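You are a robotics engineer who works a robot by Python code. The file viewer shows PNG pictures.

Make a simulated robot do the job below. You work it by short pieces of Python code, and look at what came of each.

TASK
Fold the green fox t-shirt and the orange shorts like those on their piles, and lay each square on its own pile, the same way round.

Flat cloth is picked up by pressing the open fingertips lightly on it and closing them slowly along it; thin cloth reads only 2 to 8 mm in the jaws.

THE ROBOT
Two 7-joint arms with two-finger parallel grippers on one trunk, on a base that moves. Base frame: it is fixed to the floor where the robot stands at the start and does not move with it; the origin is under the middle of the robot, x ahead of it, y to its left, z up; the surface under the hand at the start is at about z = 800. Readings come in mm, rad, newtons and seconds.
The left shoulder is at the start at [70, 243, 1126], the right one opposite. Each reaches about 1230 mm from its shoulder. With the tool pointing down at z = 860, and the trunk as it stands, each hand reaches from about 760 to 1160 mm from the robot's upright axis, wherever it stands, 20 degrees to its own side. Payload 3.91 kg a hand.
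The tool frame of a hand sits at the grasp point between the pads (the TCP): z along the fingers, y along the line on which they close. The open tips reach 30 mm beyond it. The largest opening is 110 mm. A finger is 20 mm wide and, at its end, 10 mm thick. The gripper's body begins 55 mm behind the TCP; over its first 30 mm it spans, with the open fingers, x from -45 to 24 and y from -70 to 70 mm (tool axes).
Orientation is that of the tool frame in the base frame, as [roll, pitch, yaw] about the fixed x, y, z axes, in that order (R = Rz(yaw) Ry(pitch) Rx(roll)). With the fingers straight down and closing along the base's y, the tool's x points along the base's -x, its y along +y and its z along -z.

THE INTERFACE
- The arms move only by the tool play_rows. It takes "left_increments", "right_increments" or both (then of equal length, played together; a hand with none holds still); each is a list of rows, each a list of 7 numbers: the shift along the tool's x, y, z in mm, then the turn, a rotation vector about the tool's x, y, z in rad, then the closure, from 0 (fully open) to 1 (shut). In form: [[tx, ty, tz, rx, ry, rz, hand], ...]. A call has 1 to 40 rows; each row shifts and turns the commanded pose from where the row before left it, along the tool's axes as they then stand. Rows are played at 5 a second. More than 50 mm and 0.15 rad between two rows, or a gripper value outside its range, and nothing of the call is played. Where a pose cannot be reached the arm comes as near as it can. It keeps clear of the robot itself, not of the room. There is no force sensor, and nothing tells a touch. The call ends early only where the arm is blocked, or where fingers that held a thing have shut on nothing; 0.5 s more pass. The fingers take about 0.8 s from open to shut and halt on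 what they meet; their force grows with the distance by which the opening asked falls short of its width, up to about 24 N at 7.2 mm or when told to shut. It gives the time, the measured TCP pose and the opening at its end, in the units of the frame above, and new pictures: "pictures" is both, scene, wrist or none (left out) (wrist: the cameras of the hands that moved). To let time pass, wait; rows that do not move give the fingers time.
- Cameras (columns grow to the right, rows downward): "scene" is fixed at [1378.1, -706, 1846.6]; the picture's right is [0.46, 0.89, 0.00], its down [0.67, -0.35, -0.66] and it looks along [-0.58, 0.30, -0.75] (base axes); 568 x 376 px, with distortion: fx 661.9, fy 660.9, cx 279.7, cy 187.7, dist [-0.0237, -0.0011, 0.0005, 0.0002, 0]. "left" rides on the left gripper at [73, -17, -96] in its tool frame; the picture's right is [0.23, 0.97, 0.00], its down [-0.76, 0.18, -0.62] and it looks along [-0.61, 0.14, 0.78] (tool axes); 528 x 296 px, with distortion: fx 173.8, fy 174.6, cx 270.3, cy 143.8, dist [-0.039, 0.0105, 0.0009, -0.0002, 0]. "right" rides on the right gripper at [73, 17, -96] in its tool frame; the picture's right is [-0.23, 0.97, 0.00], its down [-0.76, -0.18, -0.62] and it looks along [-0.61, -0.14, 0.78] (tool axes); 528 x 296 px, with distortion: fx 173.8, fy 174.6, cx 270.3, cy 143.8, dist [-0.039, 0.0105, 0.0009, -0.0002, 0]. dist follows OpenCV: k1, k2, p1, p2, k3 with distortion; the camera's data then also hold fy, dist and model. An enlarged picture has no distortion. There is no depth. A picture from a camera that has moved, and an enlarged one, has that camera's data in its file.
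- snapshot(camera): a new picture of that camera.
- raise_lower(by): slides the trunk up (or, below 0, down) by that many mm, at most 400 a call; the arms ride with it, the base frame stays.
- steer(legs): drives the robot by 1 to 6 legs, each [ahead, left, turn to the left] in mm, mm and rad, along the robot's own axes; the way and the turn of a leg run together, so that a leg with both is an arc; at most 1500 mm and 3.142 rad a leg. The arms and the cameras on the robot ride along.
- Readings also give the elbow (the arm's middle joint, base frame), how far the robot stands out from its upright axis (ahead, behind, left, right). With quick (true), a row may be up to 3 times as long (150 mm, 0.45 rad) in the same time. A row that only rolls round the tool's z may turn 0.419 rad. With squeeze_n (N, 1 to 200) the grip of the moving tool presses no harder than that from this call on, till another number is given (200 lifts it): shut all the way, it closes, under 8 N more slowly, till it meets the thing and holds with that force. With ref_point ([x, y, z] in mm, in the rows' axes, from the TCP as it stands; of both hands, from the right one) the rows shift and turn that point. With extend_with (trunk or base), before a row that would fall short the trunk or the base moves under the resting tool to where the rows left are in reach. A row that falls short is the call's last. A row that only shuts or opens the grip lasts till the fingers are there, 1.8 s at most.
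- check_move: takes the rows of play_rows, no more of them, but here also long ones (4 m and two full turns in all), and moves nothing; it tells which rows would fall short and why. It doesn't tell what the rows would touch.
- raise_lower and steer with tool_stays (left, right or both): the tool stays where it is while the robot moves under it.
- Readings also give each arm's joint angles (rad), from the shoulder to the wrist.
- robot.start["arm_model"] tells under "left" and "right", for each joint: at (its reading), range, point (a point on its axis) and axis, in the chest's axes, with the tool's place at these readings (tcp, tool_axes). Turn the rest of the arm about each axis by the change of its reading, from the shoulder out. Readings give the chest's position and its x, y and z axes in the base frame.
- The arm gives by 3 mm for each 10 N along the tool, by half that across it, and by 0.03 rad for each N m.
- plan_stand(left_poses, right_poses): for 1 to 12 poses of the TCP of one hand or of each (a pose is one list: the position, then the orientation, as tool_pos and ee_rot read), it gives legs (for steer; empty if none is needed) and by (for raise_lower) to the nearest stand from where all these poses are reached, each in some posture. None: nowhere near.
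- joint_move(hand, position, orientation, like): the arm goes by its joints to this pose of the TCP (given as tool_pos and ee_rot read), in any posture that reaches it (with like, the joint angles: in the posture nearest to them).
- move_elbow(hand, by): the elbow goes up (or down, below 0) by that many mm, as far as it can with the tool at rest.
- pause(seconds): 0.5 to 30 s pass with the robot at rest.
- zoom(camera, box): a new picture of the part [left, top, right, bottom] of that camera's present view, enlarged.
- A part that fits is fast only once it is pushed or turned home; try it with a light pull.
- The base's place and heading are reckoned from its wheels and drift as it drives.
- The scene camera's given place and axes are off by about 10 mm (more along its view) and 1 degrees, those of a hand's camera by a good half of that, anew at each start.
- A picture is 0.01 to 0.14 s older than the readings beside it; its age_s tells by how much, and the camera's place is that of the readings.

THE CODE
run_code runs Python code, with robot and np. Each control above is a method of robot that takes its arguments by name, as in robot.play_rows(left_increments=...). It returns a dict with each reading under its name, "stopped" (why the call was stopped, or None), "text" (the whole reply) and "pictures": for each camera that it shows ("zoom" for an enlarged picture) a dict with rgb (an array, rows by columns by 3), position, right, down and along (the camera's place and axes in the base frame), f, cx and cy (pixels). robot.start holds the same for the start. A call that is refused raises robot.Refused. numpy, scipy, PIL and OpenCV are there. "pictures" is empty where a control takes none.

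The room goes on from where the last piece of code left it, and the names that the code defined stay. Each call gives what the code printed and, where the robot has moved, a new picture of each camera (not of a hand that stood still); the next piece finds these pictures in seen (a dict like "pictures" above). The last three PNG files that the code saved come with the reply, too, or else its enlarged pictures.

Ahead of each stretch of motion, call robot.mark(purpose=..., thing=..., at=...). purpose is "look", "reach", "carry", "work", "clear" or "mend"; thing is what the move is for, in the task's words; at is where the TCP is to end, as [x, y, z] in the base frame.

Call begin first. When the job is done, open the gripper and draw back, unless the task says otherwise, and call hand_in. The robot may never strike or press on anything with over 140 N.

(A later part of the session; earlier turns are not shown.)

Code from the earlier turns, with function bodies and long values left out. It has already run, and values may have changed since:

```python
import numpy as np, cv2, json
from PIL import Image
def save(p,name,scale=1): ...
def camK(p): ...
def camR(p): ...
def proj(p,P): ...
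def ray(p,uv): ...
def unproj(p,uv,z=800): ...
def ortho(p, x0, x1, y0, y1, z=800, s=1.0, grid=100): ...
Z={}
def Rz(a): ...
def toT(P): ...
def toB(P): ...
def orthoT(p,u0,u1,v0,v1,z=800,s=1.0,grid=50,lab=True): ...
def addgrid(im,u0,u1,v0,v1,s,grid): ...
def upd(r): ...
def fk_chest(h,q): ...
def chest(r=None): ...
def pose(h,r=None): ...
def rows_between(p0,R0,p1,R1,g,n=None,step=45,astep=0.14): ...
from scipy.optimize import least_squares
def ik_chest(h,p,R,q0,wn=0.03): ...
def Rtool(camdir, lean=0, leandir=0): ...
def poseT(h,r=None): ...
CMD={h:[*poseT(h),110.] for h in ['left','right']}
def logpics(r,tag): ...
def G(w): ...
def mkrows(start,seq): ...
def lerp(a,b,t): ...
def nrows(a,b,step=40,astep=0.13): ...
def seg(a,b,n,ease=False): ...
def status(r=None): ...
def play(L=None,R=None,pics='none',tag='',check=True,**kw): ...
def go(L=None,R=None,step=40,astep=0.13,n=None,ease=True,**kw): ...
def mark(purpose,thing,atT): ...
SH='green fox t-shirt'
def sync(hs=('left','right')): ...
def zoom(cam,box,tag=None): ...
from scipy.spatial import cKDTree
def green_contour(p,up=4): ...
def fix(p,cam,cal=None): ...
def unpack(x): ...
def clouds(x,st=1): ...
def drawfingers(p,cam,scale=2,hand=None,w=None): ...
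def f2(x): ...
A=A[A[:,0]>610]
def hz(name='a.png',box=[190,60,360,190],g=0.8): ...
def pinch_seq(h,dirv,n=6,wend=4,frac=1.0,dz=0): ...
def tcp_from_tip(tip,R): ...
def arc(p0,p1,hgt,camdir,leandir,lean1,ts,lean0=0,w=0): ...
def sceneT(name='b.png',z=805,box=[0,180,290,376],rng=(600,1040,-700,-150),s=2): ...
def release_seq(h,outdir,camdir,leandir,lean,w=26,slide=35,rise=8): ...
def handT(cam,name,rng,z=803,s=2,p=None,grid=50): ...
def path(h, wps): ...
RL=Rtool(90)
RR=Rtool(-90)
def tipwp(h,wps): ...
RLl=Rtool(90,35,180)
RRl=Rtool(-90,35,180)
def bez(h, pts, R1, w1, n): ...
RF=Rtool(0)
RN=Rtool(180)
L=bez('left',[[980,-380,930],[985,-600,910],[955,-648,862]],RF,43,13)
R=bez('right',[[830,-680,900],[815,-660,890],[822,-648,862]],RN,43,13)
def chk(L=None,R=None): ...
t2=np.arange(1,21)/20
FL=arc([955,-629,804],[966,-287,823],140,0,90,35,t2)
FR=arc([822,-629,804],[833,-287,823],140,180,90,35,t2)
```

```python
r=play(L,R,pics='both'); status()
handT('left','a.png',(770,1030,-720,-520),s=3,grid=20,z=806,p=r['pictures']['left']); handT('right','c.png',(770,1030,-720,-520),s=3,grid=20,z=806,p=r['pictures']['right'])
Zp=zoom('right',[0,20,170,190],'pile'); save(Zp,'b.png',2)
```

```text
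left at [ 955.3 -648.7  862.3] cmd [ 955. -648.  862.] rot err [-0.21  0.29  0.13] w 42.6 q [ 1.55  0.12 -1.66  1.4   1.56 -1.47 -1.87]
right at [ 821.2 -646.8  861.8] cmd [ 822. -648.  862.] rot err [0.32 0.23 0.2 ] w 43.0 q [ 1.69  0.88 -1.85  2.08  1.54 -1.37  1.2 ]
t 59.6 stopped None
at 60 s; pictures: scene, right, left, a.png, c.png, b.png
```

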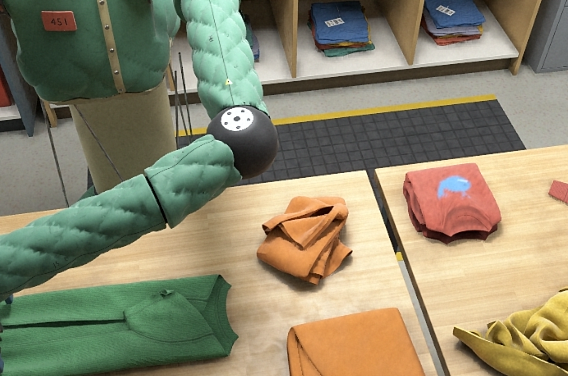

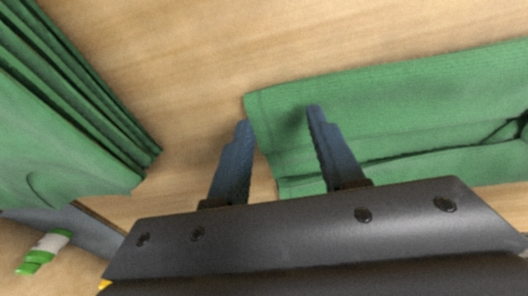

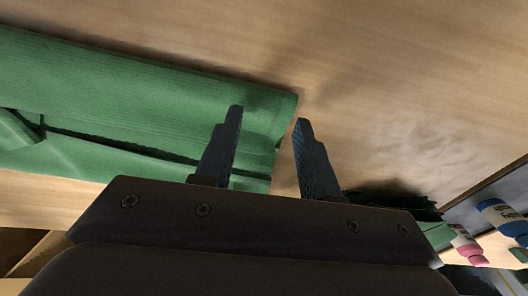

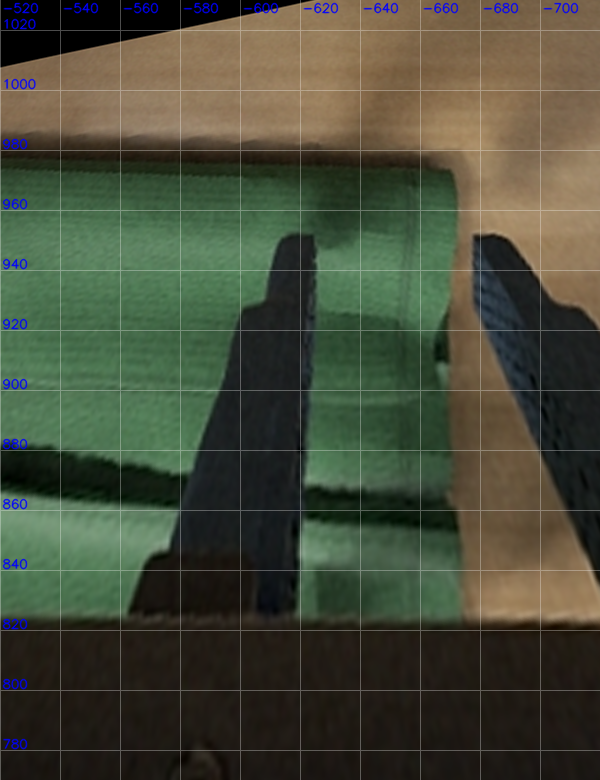

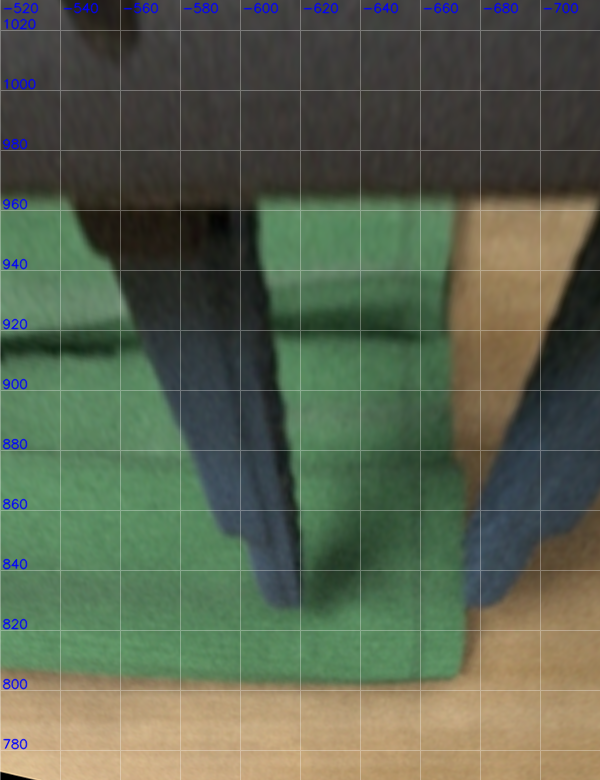

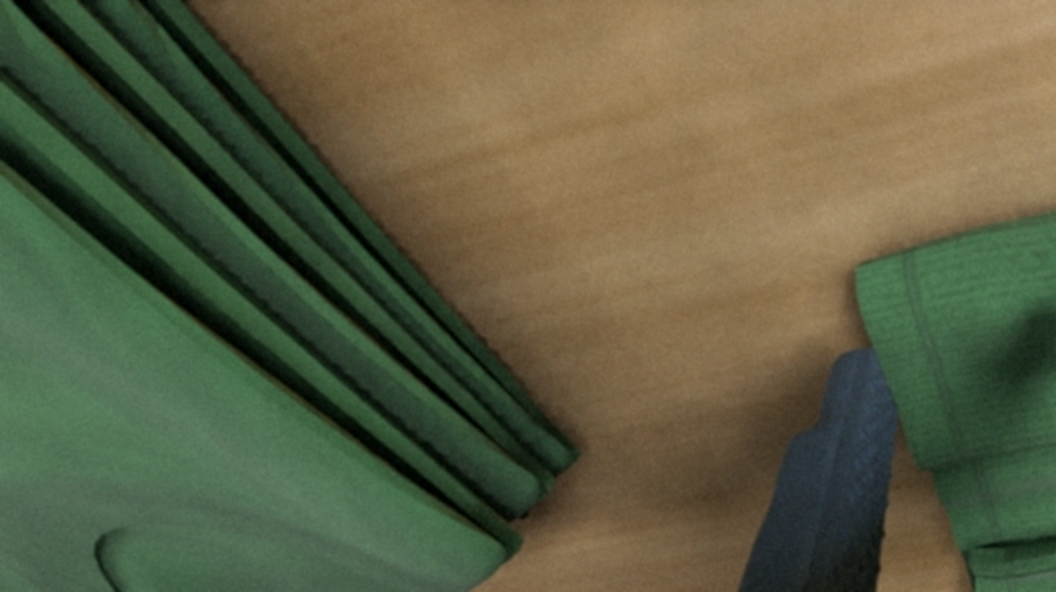

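```python
sync()
L=path('left',[([954,-646,841],RF,43,2),([954,-646,832],RF,43,3)])
R=path('right',[([823,-647.5,841],RN,43,2),([823,-647.5,832],RN,43,3)])
play(L,R); status()
r=play(pinch_seq('left',[0,1,0],7,wend=8),pinch_seq('right',[0,1,0],7,wend=8)); status(); hz(g=0.7)
```

```text
left at [ 953.4 -645.4  834.7] cmd [ 954. -646.  832.] rot err [-0.21 -0.17 -0.39] w 42.8 q [ 1.52  0.12 -1.68  1.4   1.53 -1.44 -1.88]
right at [ 822.8 -647.6  834.7] cmd [ 823.  -647.5  832. ] rot err [-0.32 -0.29 -0.31] w 43.0 q [ 1.65  0.87 -1.86  2.07  1.49 -1.35  1.22]
t 60.9 stopped None
left at [ 954.  -629.3  835. ] cmd [ 954.  -628.5  832. ] rot err [ 0.09 -0.29 -0.39] w 8.1 q [ 1.52  0.15 -1.68  1.42  1.52 -1.44 -1.88]
right at [ 823.2 -631.5  834.7] cmd [ 823. -630.  832.] rot err [-0.09 -0.29 -0.31] w 7.8 q [ 1.66  0.84 -1.87  2.06  1.5  -1.34  1.24]
t 62.7 stopped None
at 63 s; pictures: scene, right, left, a.png
```

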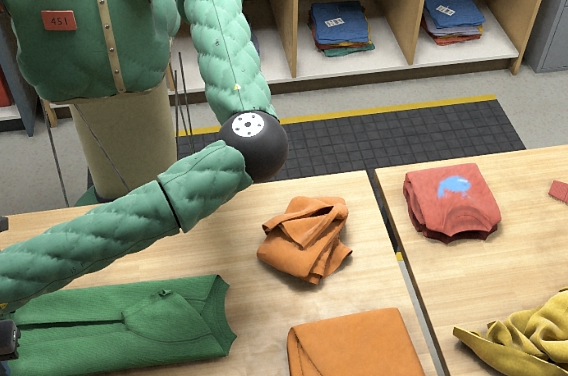

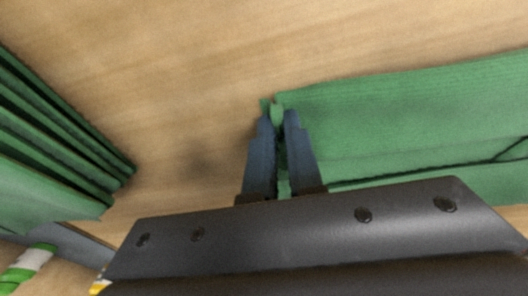

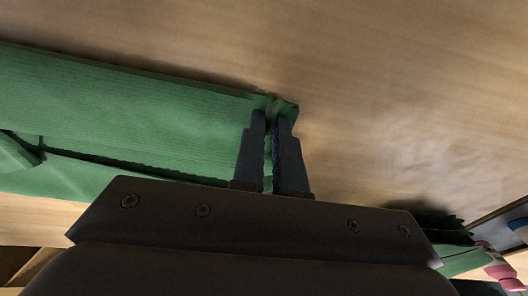

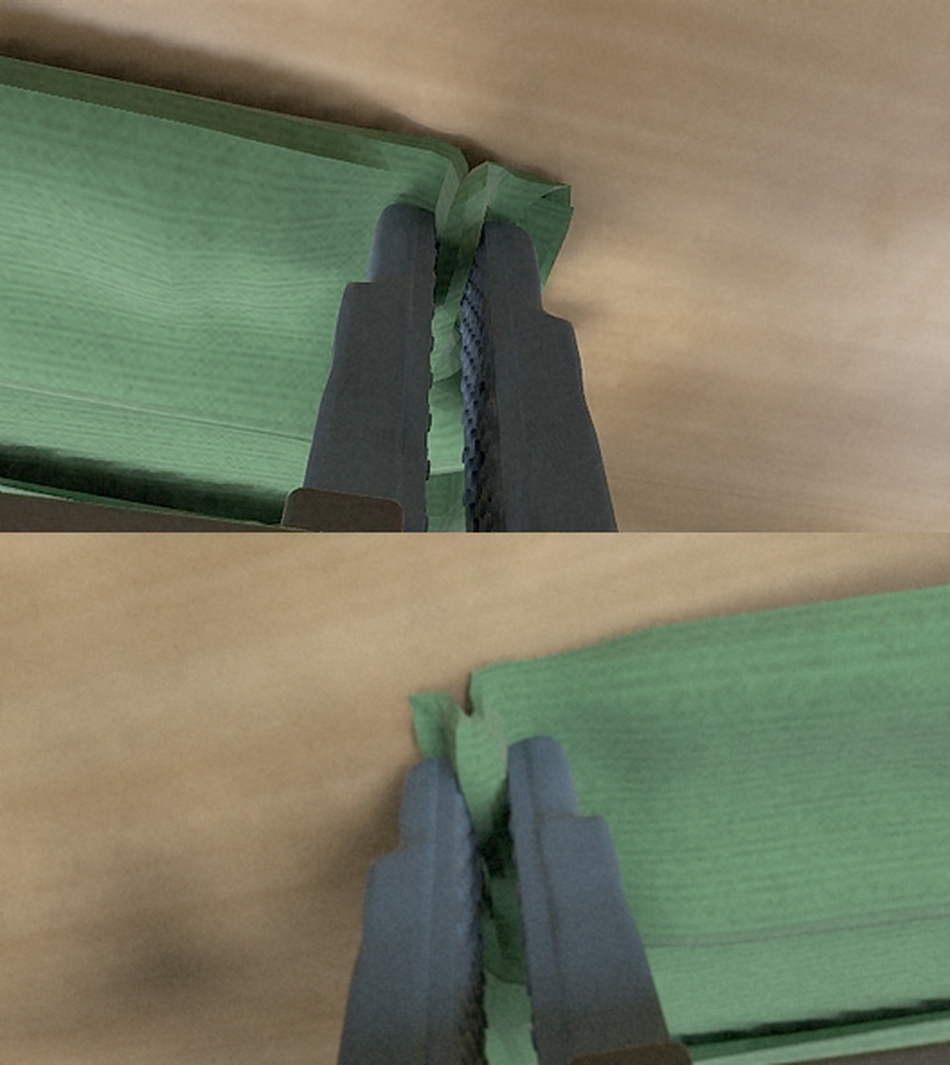

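```python
FL=arc([954,-628.5,804],[965,-289,825],138,0,90,35,t2); FR=arc([823,-630,804],[834,-287,825],138,180,90,35,t2)
mark('work',SH,FL[-1][0])
r=play(FL[:10],FR[:10],pics='both'); status()
```

```text
left at [ 959.3 -449.3  981.3] cmd [ 959.5 -449.7  981.1] rot err [-0.01  0.23 -0.28] w 7.6 q [ 1.56  0.55 -1.47  1.68  1.7  -1.39 -2.03]
right at [ 828.6 -449.   980.4] cmd [ 828.5 -449.5  981.1] rot err [-0.12  0.   -0.2 ] w 7.6 q [ 1.84  0.41 -1.8   1.9   1.73 -1.69  1.46]
t 65.3 stopped None
at 66 s; pictures: scene, right, left
```

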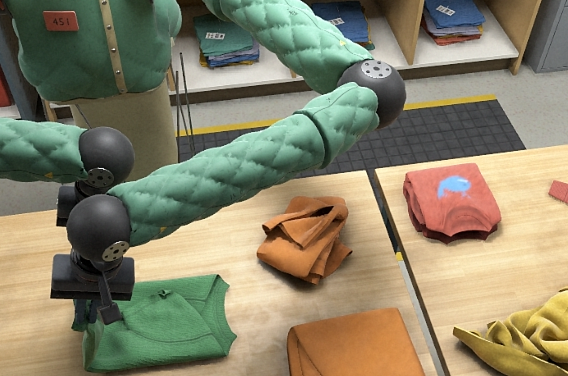

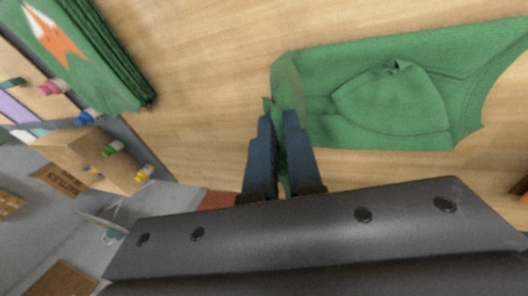

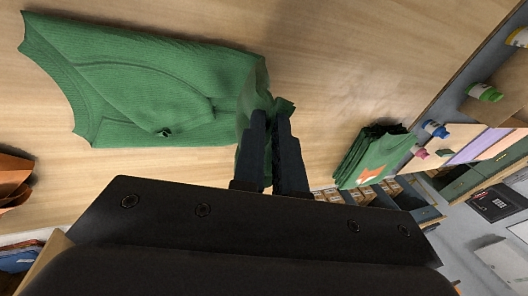

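```python
Z['pL']=zoom('left',[320,105,440,205]); Z['pR']=zoom('right',[0,0,180,130])
r=play(FL[10:],FR[10:],pics='both'); status()
p=sceneT(z=808,rng=(740,1040,-560,-150),s=2.4)
handT('left','a.png',(770,1030,-500,-180),s=3,grid=20,z=808,p=r['pictures']['left']); handT('right','c.png',(770,1030,-500,-180),s=3,grid=20,z=808,p=r['pictures']['right'])
```

```text
left at [ 966.6 -271.7  849.6] cmd [ 965.  -271.8  849.6] rot err [-0.1   0.   -0.22] w 7.1 q [ 1.28  0.85 -1.38  1.7   1.82 -1.13 -2.43]
right at [ 835.6 -269.6  847. ] cmd [ 834.  -269.8  849.6] rot err [-0.27 -0.29 -0.08] w 7.6 q [ 1.76 -0.08 -2.    1.5   1.75 -1.76  1.51]
t 68.8 stopped None
at 70 s; pictures: scene, right, left, b.png, a.png, c.png
```

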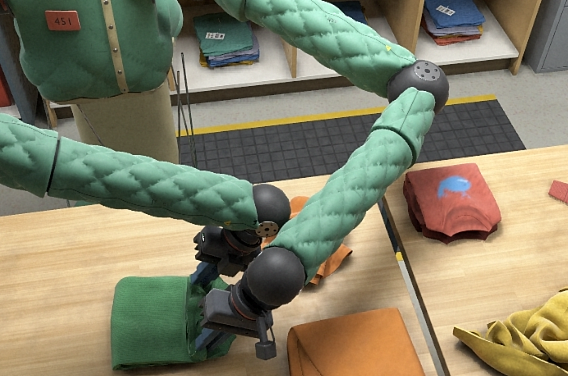

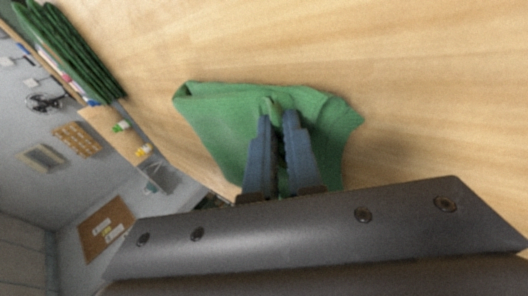

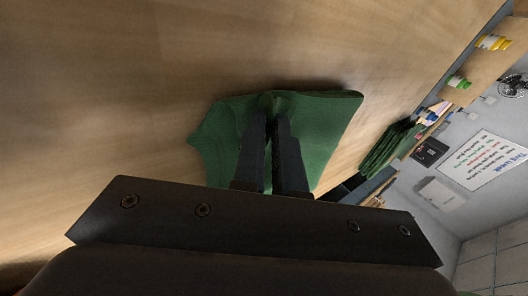

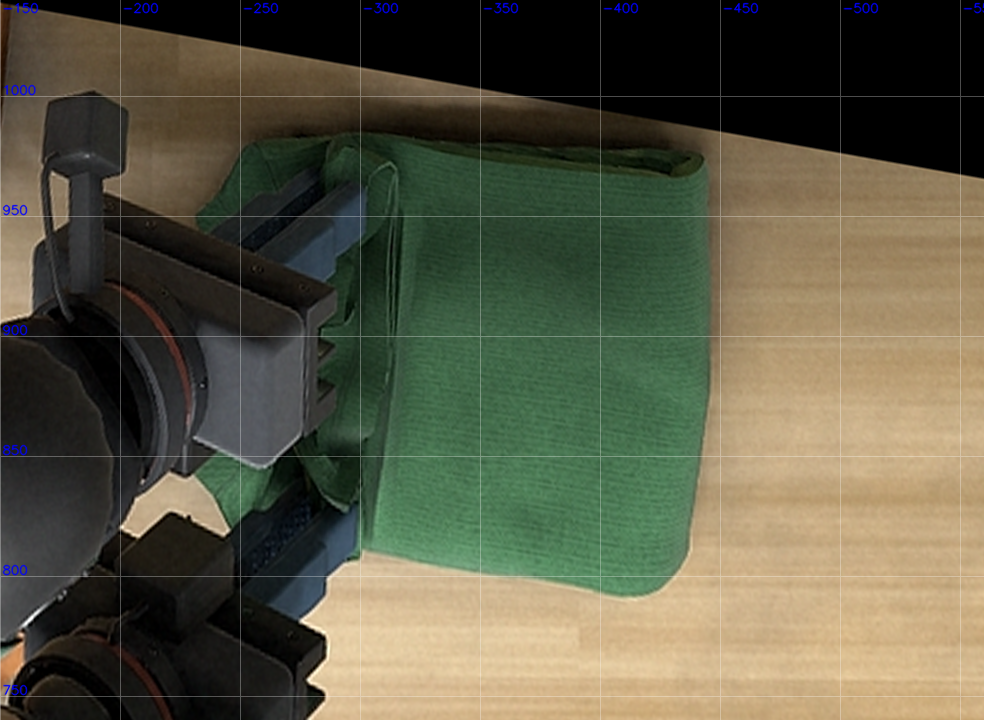

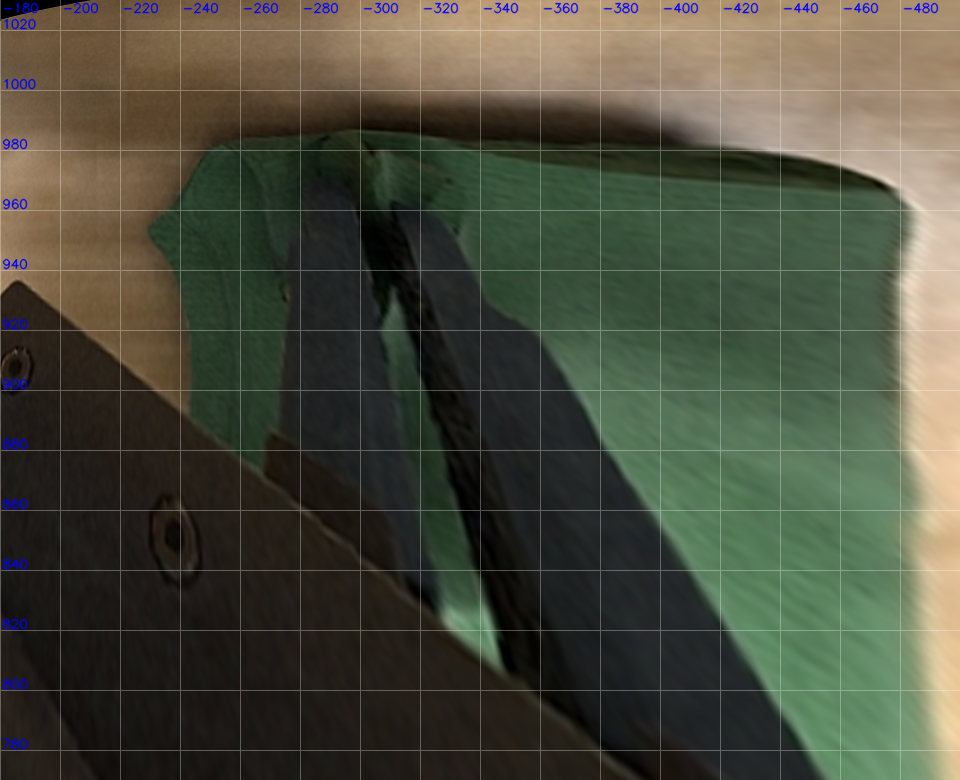

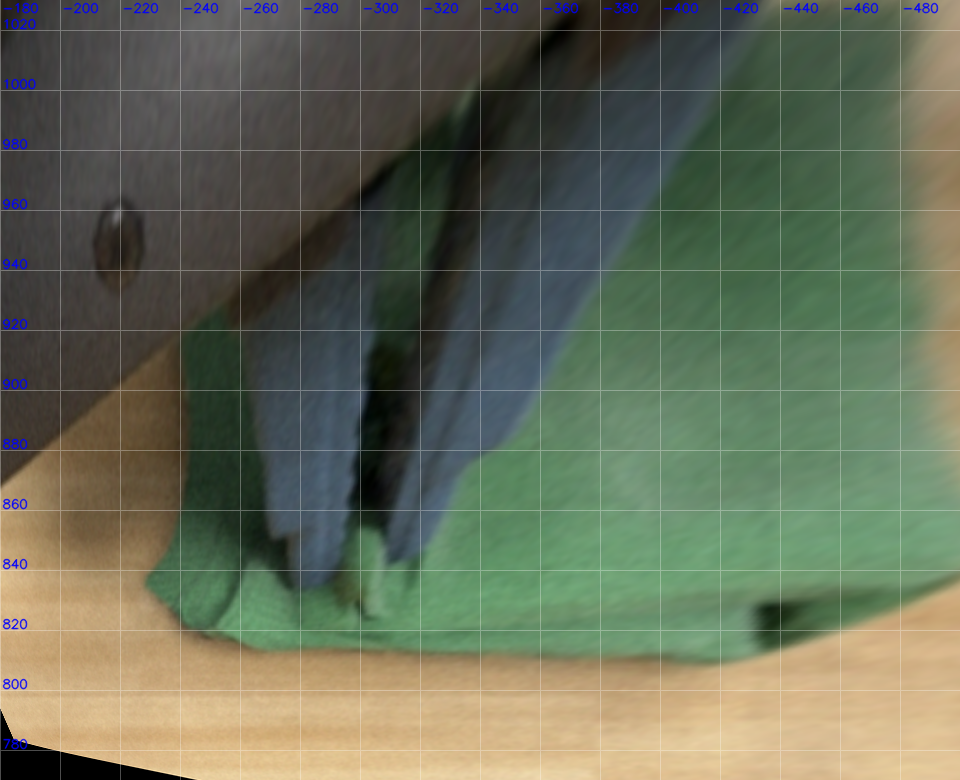

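```python
def brush(h,cd,ld,tip0,o,zs,w=30,ds=(1,2,6,18,32,62),up=30):
    tip0=np.array(tip0,float);o=np.array(o,float); wps=[]
    for lean,wi,d,z,n in zip((28,21,14,7,0,0),(18,w,w,w,w,w),ds,zs,(1,1,1,1,1,3)):
        t=tip0+o*d; t[2]=z; wps.append((t,Rtool(cd,lean,ld),wi,n))
    return wps
mark('clear',SH,[965,-235,885])
wl=brush('left',0,90,[965,-289,0],[0,1,0],[825,825,824,823,823,825],w=32)+[([968,-235,858],RF,44,2)]
wr=brush('right',180,90,[834,-287,0],[0,1,0],[826,826,825,824,824,826],w=32)+[([830,-235,858],RN,44,2)]
r=play(tipwp('left',wl),tipwp('right',wr),pics='both'); status()
p=sceneT(z=808,rng=(740,1040,-560,-150),s=2.4)
hz(box=[130,30,400,190],g=0.7)
```

```text
left at [ 969.1 -234.7  887.6] cmd [ 968. -235.  888.] rot err [-0.21  0.11 -0.22] w 44.2 q [ 1.53  0.77 -1.59  1.71  1.53 -1.52 -2.21]
right at [ 832.  -234.9  885.3] cmd [ 830. -235.  888.] rot err [-0.38  0.11 -0.08] w 43.7 q [ 1.7   0.12 -1.79  1.67  1.67 -1.36  1.53]
t 72.9 stopped None
at 73 s; pictures: scene, right, left, b.png, a.png
```

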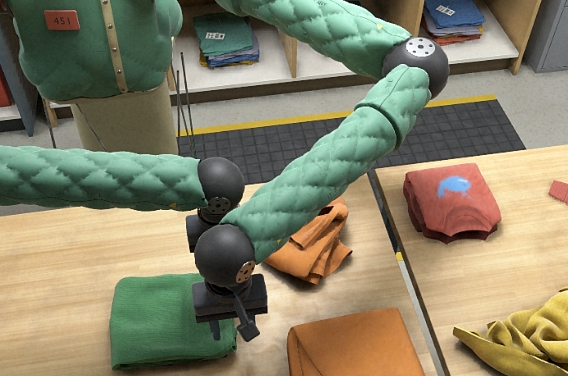

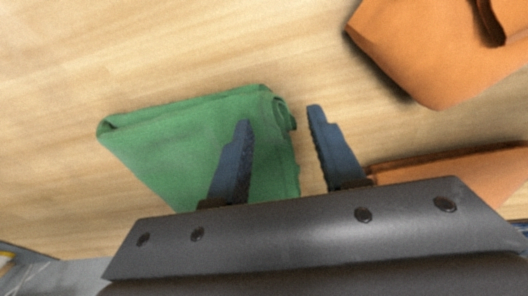

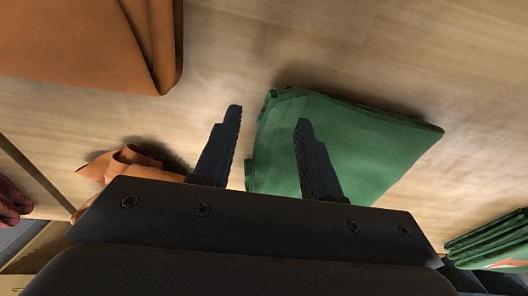

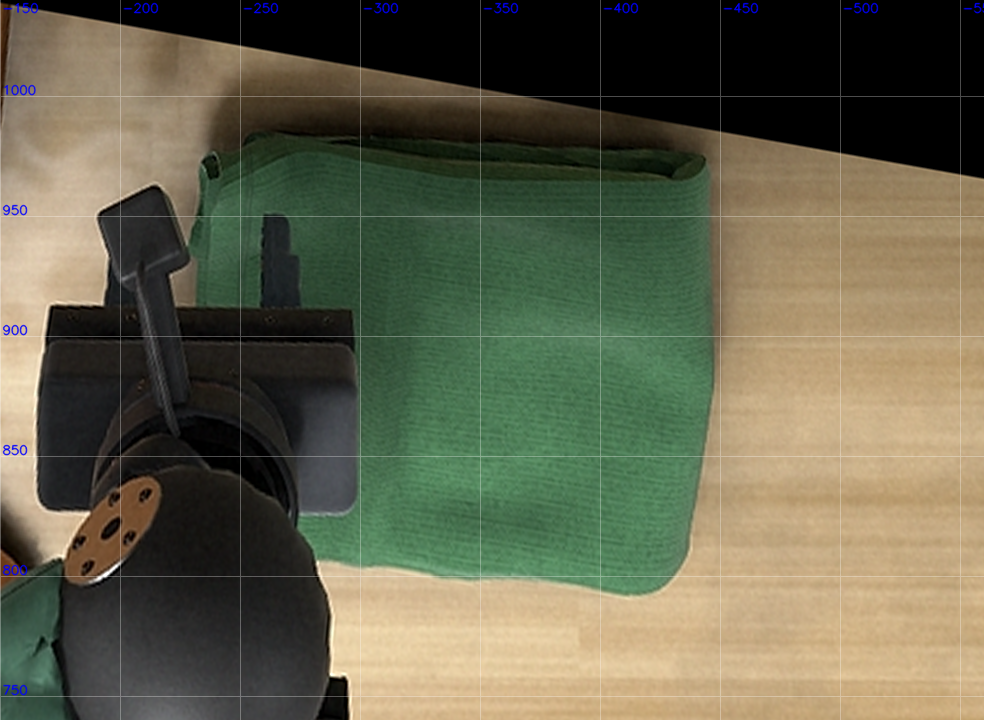

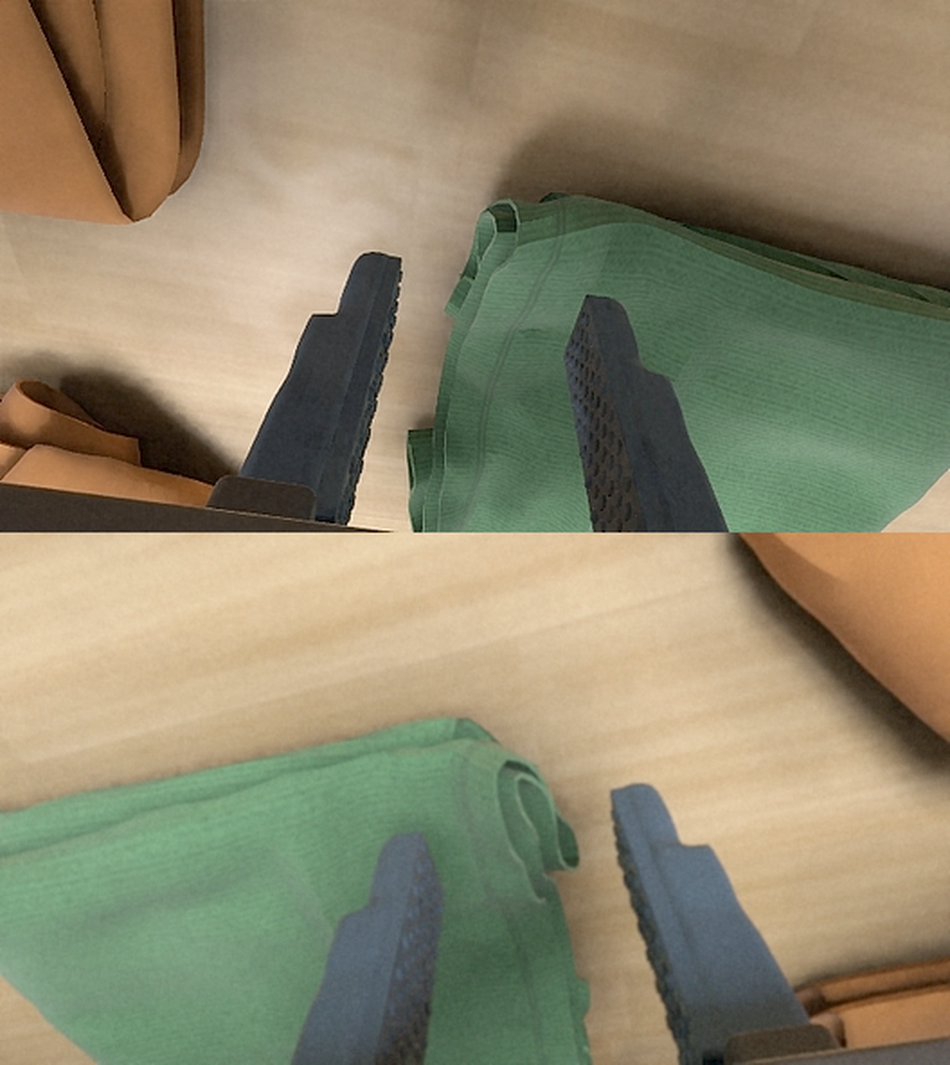

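```python
def up(p,s=2,g=0.8): 
    im=cv2.resize(p['rgb'],None,fx=s,fy=s,interpolation=cv2.INTER_CUBIC); return np.ascontiguousarray((255*(im/255.)**g).astype(np.uint8))
Image.fromarray(np.vstack([up(Z['pL'],g=0.6),up(Z['pR'])])).save('a.png')
ims=[orthoT(fix(p,c),600,920,-1020,-740,z=846,s=2,grid=20) for p,c in ((Z['pL'],'left'),(Z['pR'],'right'),(Zp,'right'))]
Image.fromarray(np.hstack(ims)).save('b.png')
```

```text
at 73 s; pictures: a.png, b.png
```

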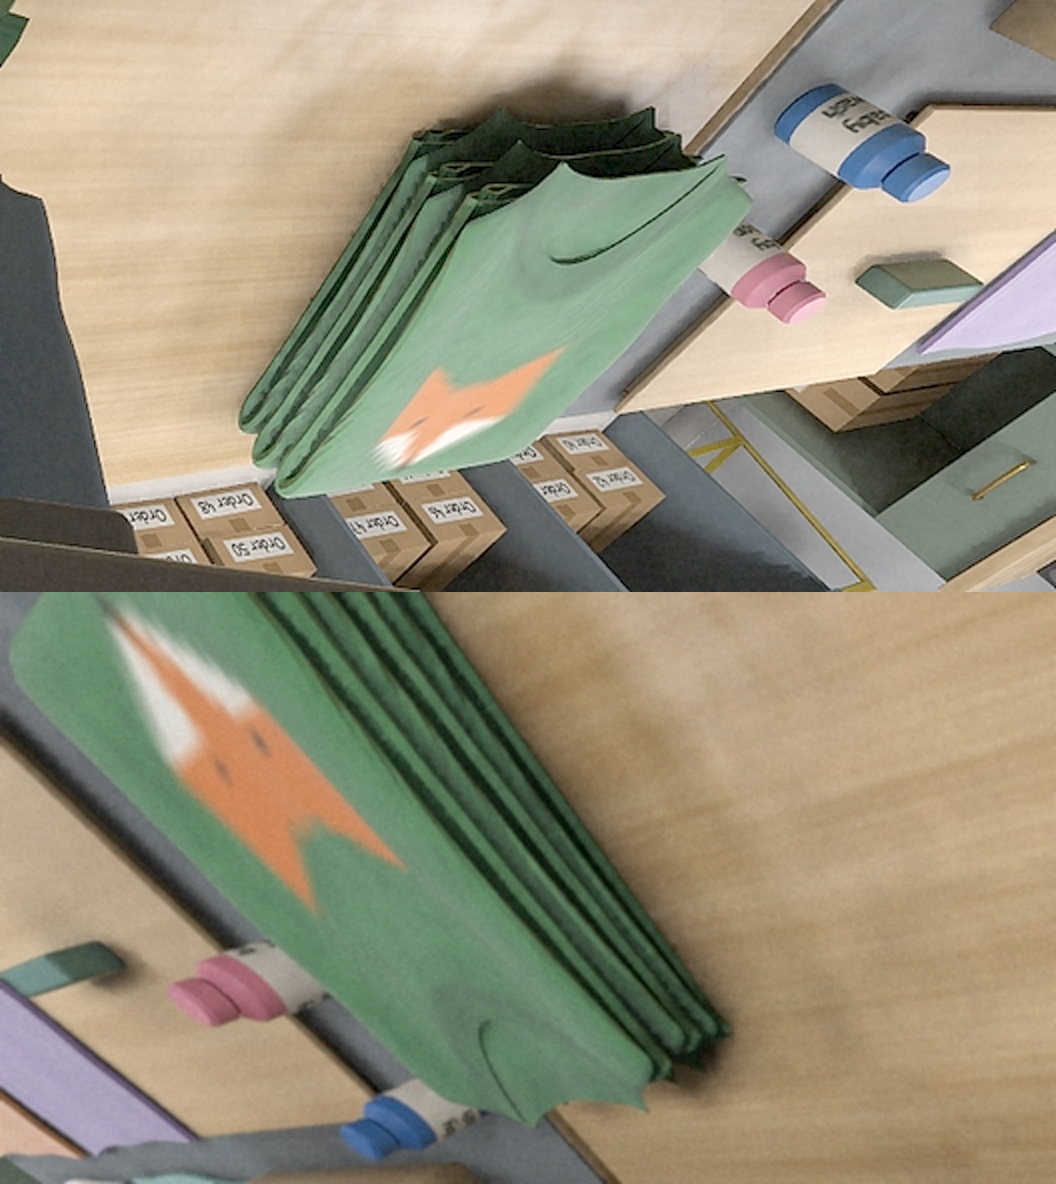

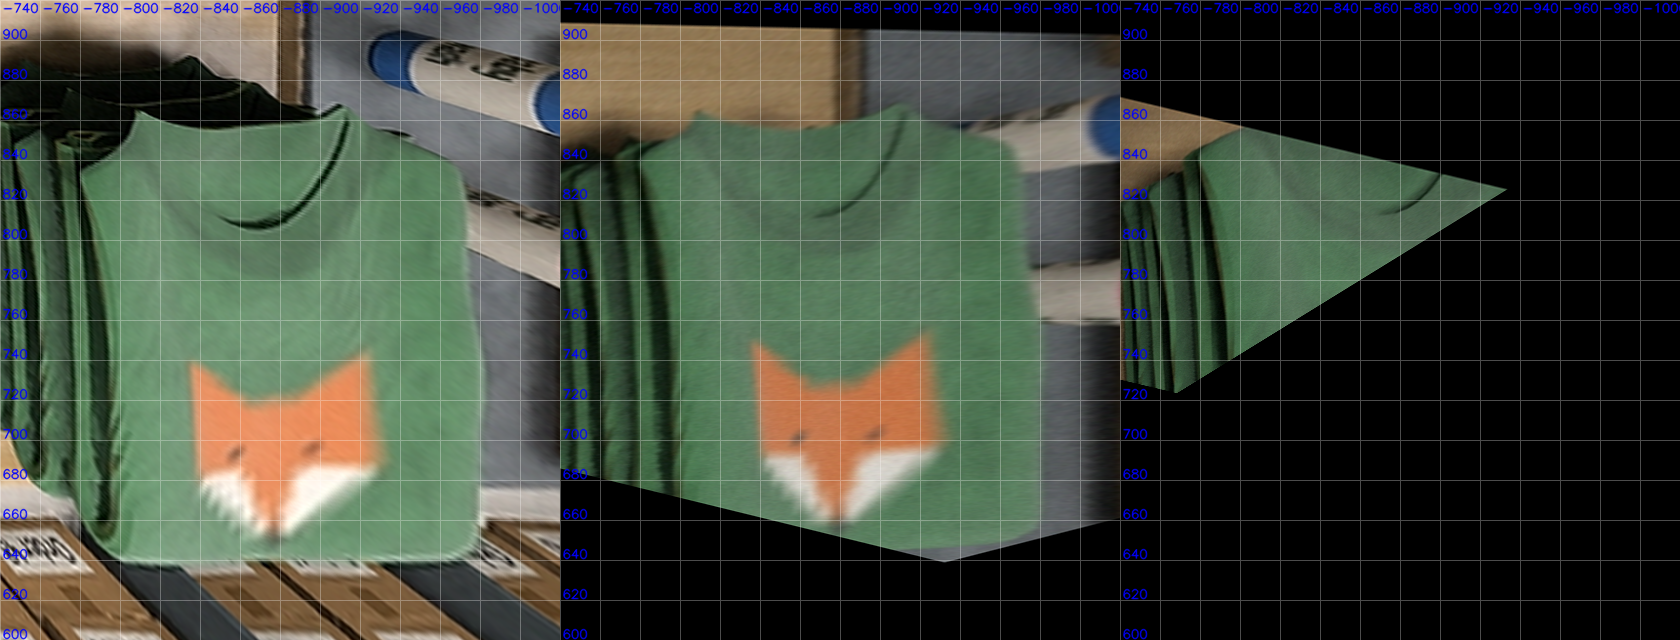

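```python
def tri(obs):
    A=np.zeros((3,3));b=np.zeros(3)
    for p,uv in obs:
        d=ray(p,uv)[0];M=np.eye(3)-np.outer(d,d);A+=M;b+=M@p['position']
    X=np.linalg.solve(A,b)
    return toT(X),[round(float(np.linalg.norm(np.cross(X-p['position'],ray(p,uv)[0]))),1) for p,uv in obs]
pl=fix(Z['pL'],'left');pr=fix(Z['pR'],'right')
# odometry offset of the start view from the flat shirt's outline
uv=green_contour(Z['sh']); A0=toT(unproj(fix(Z['sh'],'right'),uv,801))[:,:2]; A0=A0[(A0[:,1]>-700)&(A0[:,1]<-190)]
tr=cKDTree(A); 
def ff(x): 
    Q=(A0-[890,-450])@Rz(x[2]/500)[:2,:2].T+[890,-450]+x[:2]; return tr.query(Q)[0]
so=least_squares(ff,[-8,-5,0],loss='soft_l1'); print(so.x,np.median(so.fun))
def moved(p,x):
    q=dict(p);Rm=Rz(x[2]/500); pt=toT(p['position']); pt=Rm@(pt-[890,-450,0])+[890+x[0],-450+x[1],0]; q['position']=toB(pt)
    for k in('right','down','along'): q[k]=Rm@p[k]
    return q
pg=moved(fix(Z['gp'],'right'),so.x)
for nm,a,b,c in [('tipL',(565,161),(649,1110-592),(738,520)),('tipR',(724,154),(532,1127-592),(557,518)),('earL',(439,366),(408,869-592),(611,344)),('earR',(567,345),(320,917-592),(430,341)),('eyeL',(416,421),(261,742-592),(501,238)),('eyeR',(471,413),(222,772-592),(413,235)),('nose',(403,465),(103,607-592),(389,127))]:
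    print(nm,tri([(pl,np.array(a)/2),(pr,np.array(b)/2),(pg,np.array(c)/2)]))
Image.fromarray(orthoT(pg,600,920,-1020,-740,z=848,s=3,grid=20)).save('a.png')
```

```text
[-0.8  -1.48  0.46] 0.3353772981357421
tipL (array([ 864.84, -809.59,  844.71]), [1.5, 0.2, 1.4])
tipR (array([ 868.07, -909.71,  846.27]), [0.2, 0.2, 0.1])
earL (array([ 750.5 , -821.12,  853.45]), [0.6, 0.5, 0.3])
earR (array([ 755.35, -906.93,  853.33]), [0.8, 1.3, 0.7])
eyeL (array([ 702.  , -847.05,  850.98]), [1.0, 1.0, 0.6])
eyeR (array([ 703.53, -884.86,  851.66]), [1.1, 1.6, 0.9])
nose (array([ 658.04, -870.25,  849.71]), [0.5, 0.9, 0.4])
at 73 s; pictures: a.png
```

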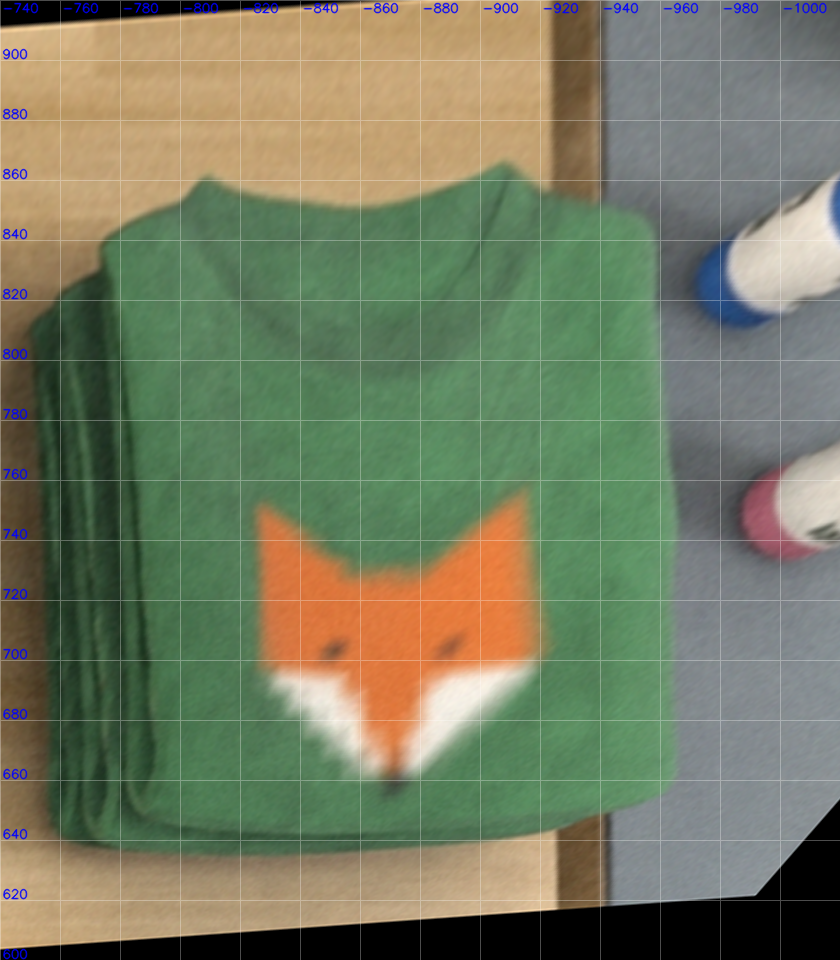

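```python
sync()
RF2=Rtool(-1.3,2,90);RN2=Rtool(178.7,2,90)
mark('reach',SH,[963,-275,837])
L=path('left',[([964,-270,868],RF2,57,2),([963,-275,848],RF2,57,2),([963,-275,837],RF2,57,3)])
R=path('right',[([832,-267,868],RN2,57,2),([833,-272,848],RN2,57,2),([833,-272,837],RN2,57,3)])
play(L,R); status(); hz(g=0.7)
```

```text
left at [ 963.3 -275.4  838.9] cmd [ 963. -275.  837.] rot err [ 0.18 -0.36  0.11] w 57.3 q [ 1.48  0.73 -1.61  1.71  1.49 -1.45 -2.18]
right at [ 832.7 -272.5  839. ] cmd [ 833. -272.  837.] rot err [ 0.01 -0.13  0.01] w 56.8 q [ 1.67  0.17 -1.85  1.71  1.62 -1.33  1.56]
t 75.2 stopped None
at 75 s; pictures: scene, right, left, a.png
```

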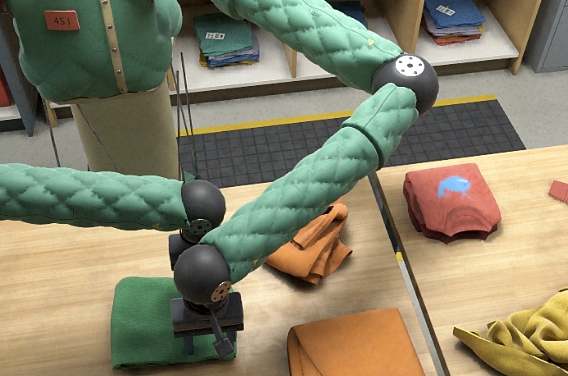

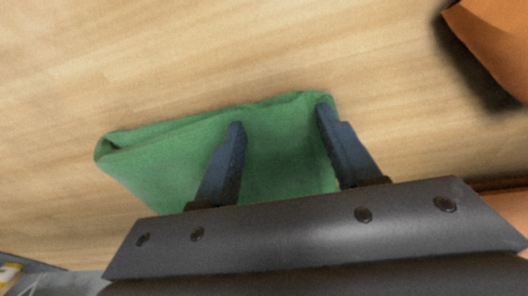

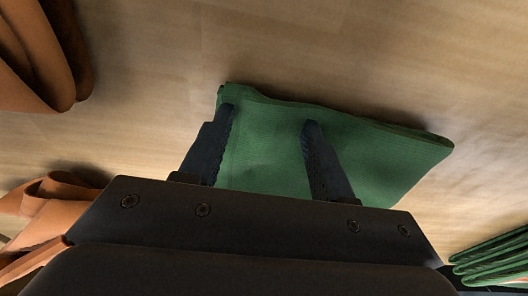

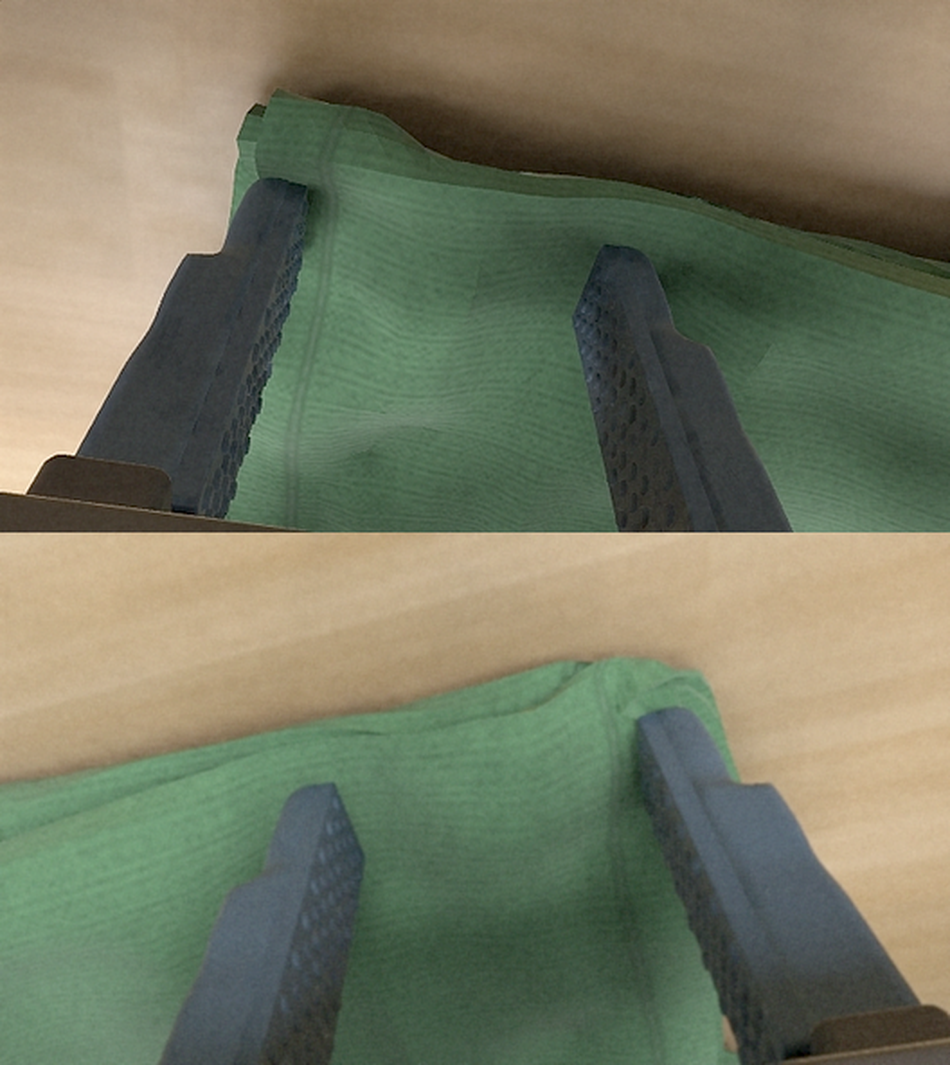

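```python
for h in CMD: pass
def pinch2(h,dirv,n,wend,dz=-1):
    p,R,w=CMD[h]; dirv=np.array(dirv,float); s=[]
    for i in range(1,n+1):
        wi=w+(wend-w)*i/n
        s.append([p+dirv*(w-wi)/2+np.array([0,0,dz]),R,wi])
    s+=[[s[-1][0],R,0]]*2
    return s
r=play(pinch2('left',[0,-1,0],9,16),pinch2('right',[0,-1,0],9,16)); status(); hz(g=0.7)
p=zoom('scene',[90,260,260,376]); save(p,'b.png',2)
```

```text
STOPPED stopped in row 9 (left hand): the held thing left the tool; the commanded pose is now the measured one
left at [ 964.3 -295.8  839.3] cmd [ 963.  -295.5  836. ] rot err [ 0.01 -0.36  0.28] w 16.3 q [ 1.48  0.7  -1.6   1.71  1.49 -1.45 -2.15]
right at [ 834.  -291.9  839.9] cmd [ 833.  -292.5  836. ] rot err [ 0.3  -0.08 -0.21] w 17.0 q [ 1.67  0.2  -1.85  1.74  1.61 -1.33  1.55]
t 78.0 stopped stopped in row 9 (left hand): the held thing left the tool; the commanded pose is now the measured one
Traceback (most recent call last):
  File "code42", line 10, in <module>
    r=play(pinch2('left',[0,-1,0],9,16),pinch2('right',[0,-1,0],9,16)); status(); hz(g=0.7)
  File "code12", line 47, in play
    raise RuntimeError('stopped')
RuntimeError: stopped
at 78 s; pictures: scene, right, left
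```

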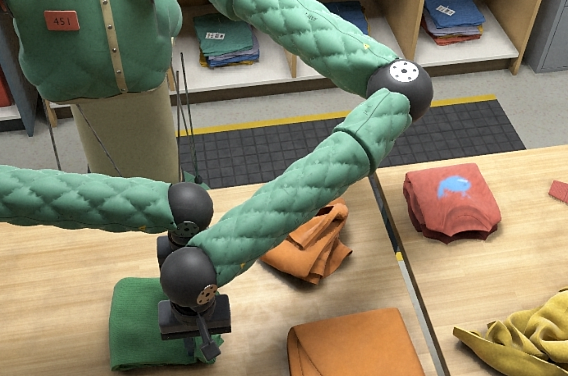

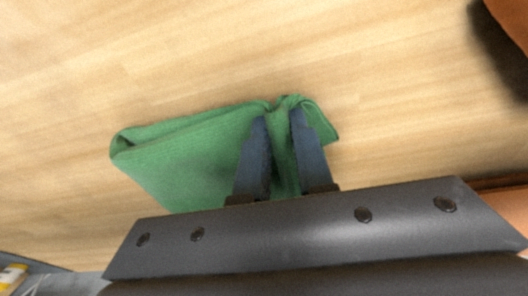

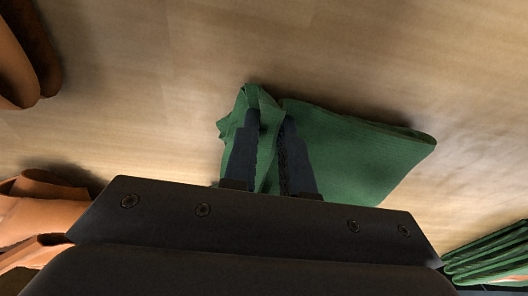

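```python
hz(g=0.65,box=[195,65,345,175])
p=zoom('scene',[160,310,250,376]); save(p,'b.png',2)
```

```text
at 78 s; pictures: a.png, b.png
```

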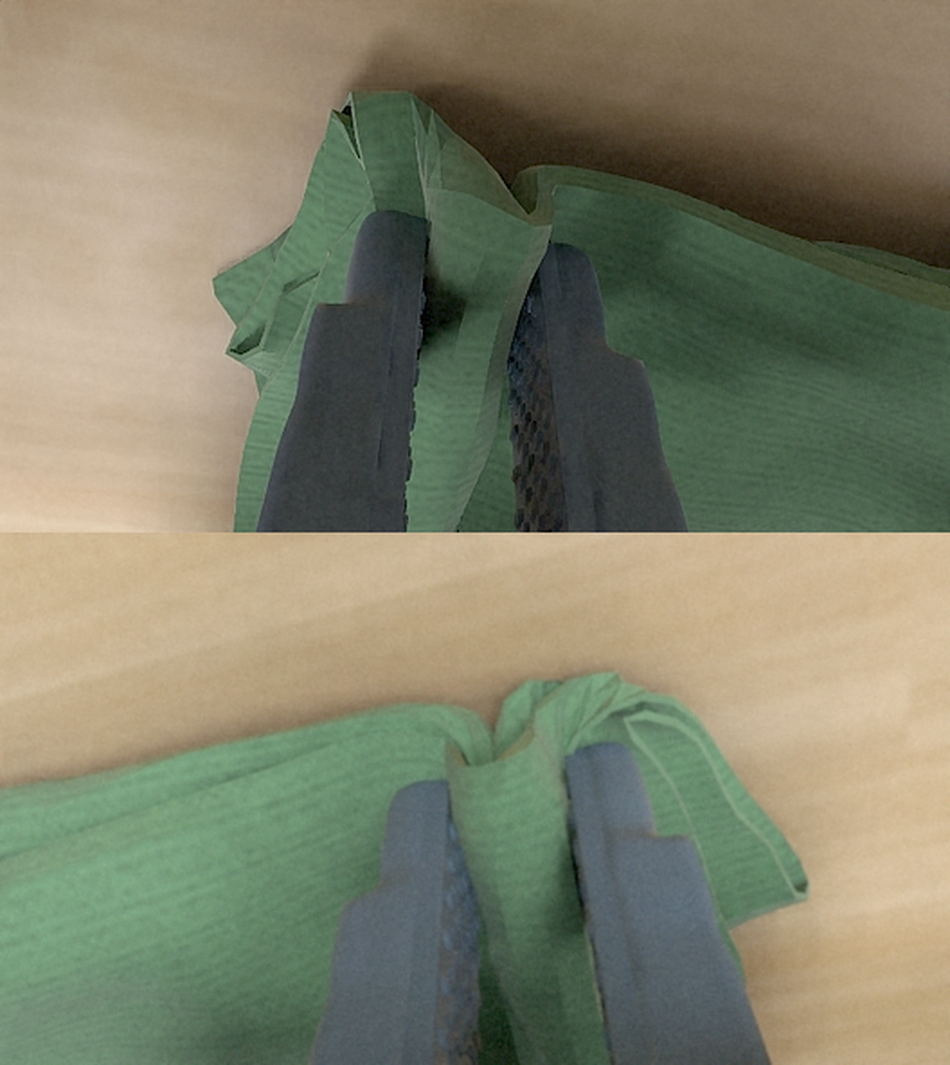

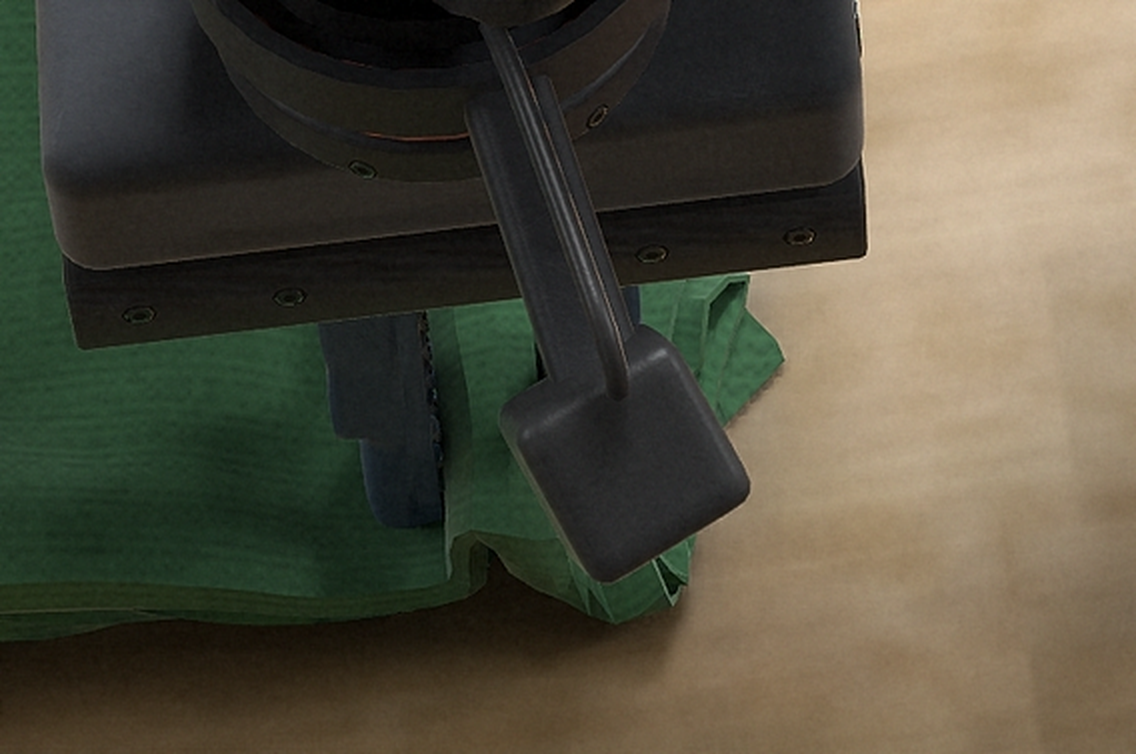

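```python
L=[[CMD['left'][0]+[0,0,-1.5],CMD['left'][1],0]]*3; R=[[CMD['right'][0]+[0,0,-1.0],CMD['right'][1],0]]*3
r=play(L,R); status()
mark('carry',SH,[963,-310,885])
L=path('left',[(CMD['left'][0]+[0,-1,12],Rtool(-1.3),0,2),(CMD['left'][0]+[0,-12,50],Rtool(-1.3),0,3)])
R=path('right',[(CMD['right'][0]+[0,-1,12],Rtool(178.7),0,2),(CMD['right'][0]+[0,-12,50],Rtool(178.7),0,3)])
r=play(L,R); status(); hz(g=0.65,box=[160,50,380,190])
p=zoom('scene',[90,270,250,376]); save(p,'b.png',2)
```

```text
left at [ 964.2 -295.2  838.8] cmd [ 964.3 -295.8  837.8] rot err [ 0.29 -0.    0.23] w 9.2 q [ 1.48  0.7  -1.6   1.7   1.48 -1.46 -2.15]
right at [ 834.3 -291.9  839.9] cmd [ 834.  -291.9  838.9] rot err [ 0.    0.   -0.17] w 10.8 q [ 1.67  0.2  -1.85  1.73  1.61 -1.33  1.55]
t 79.3 stopped None
left at [ 962.6 -307.6  886.4] cmd [ 964.3 -307.8  887.8] rot err [ 0.02 -0.    0.22] w 9.0 q [ 1.52  0.68 -1.58  1.72  1.52 -1.53 -2.13]
right at [ 833.5 -304.6  887.6] cmd [ 834.  -303.9  888.9] rot err [-0.09  0.12 -0.21] w 10.3 q [ 1.71  0.25 -1.8   1.78  1.66 -1.35  1.54]
t 81.4 stopped None
at 82 s; pictures: scene, right, left, a.png, b.png
```

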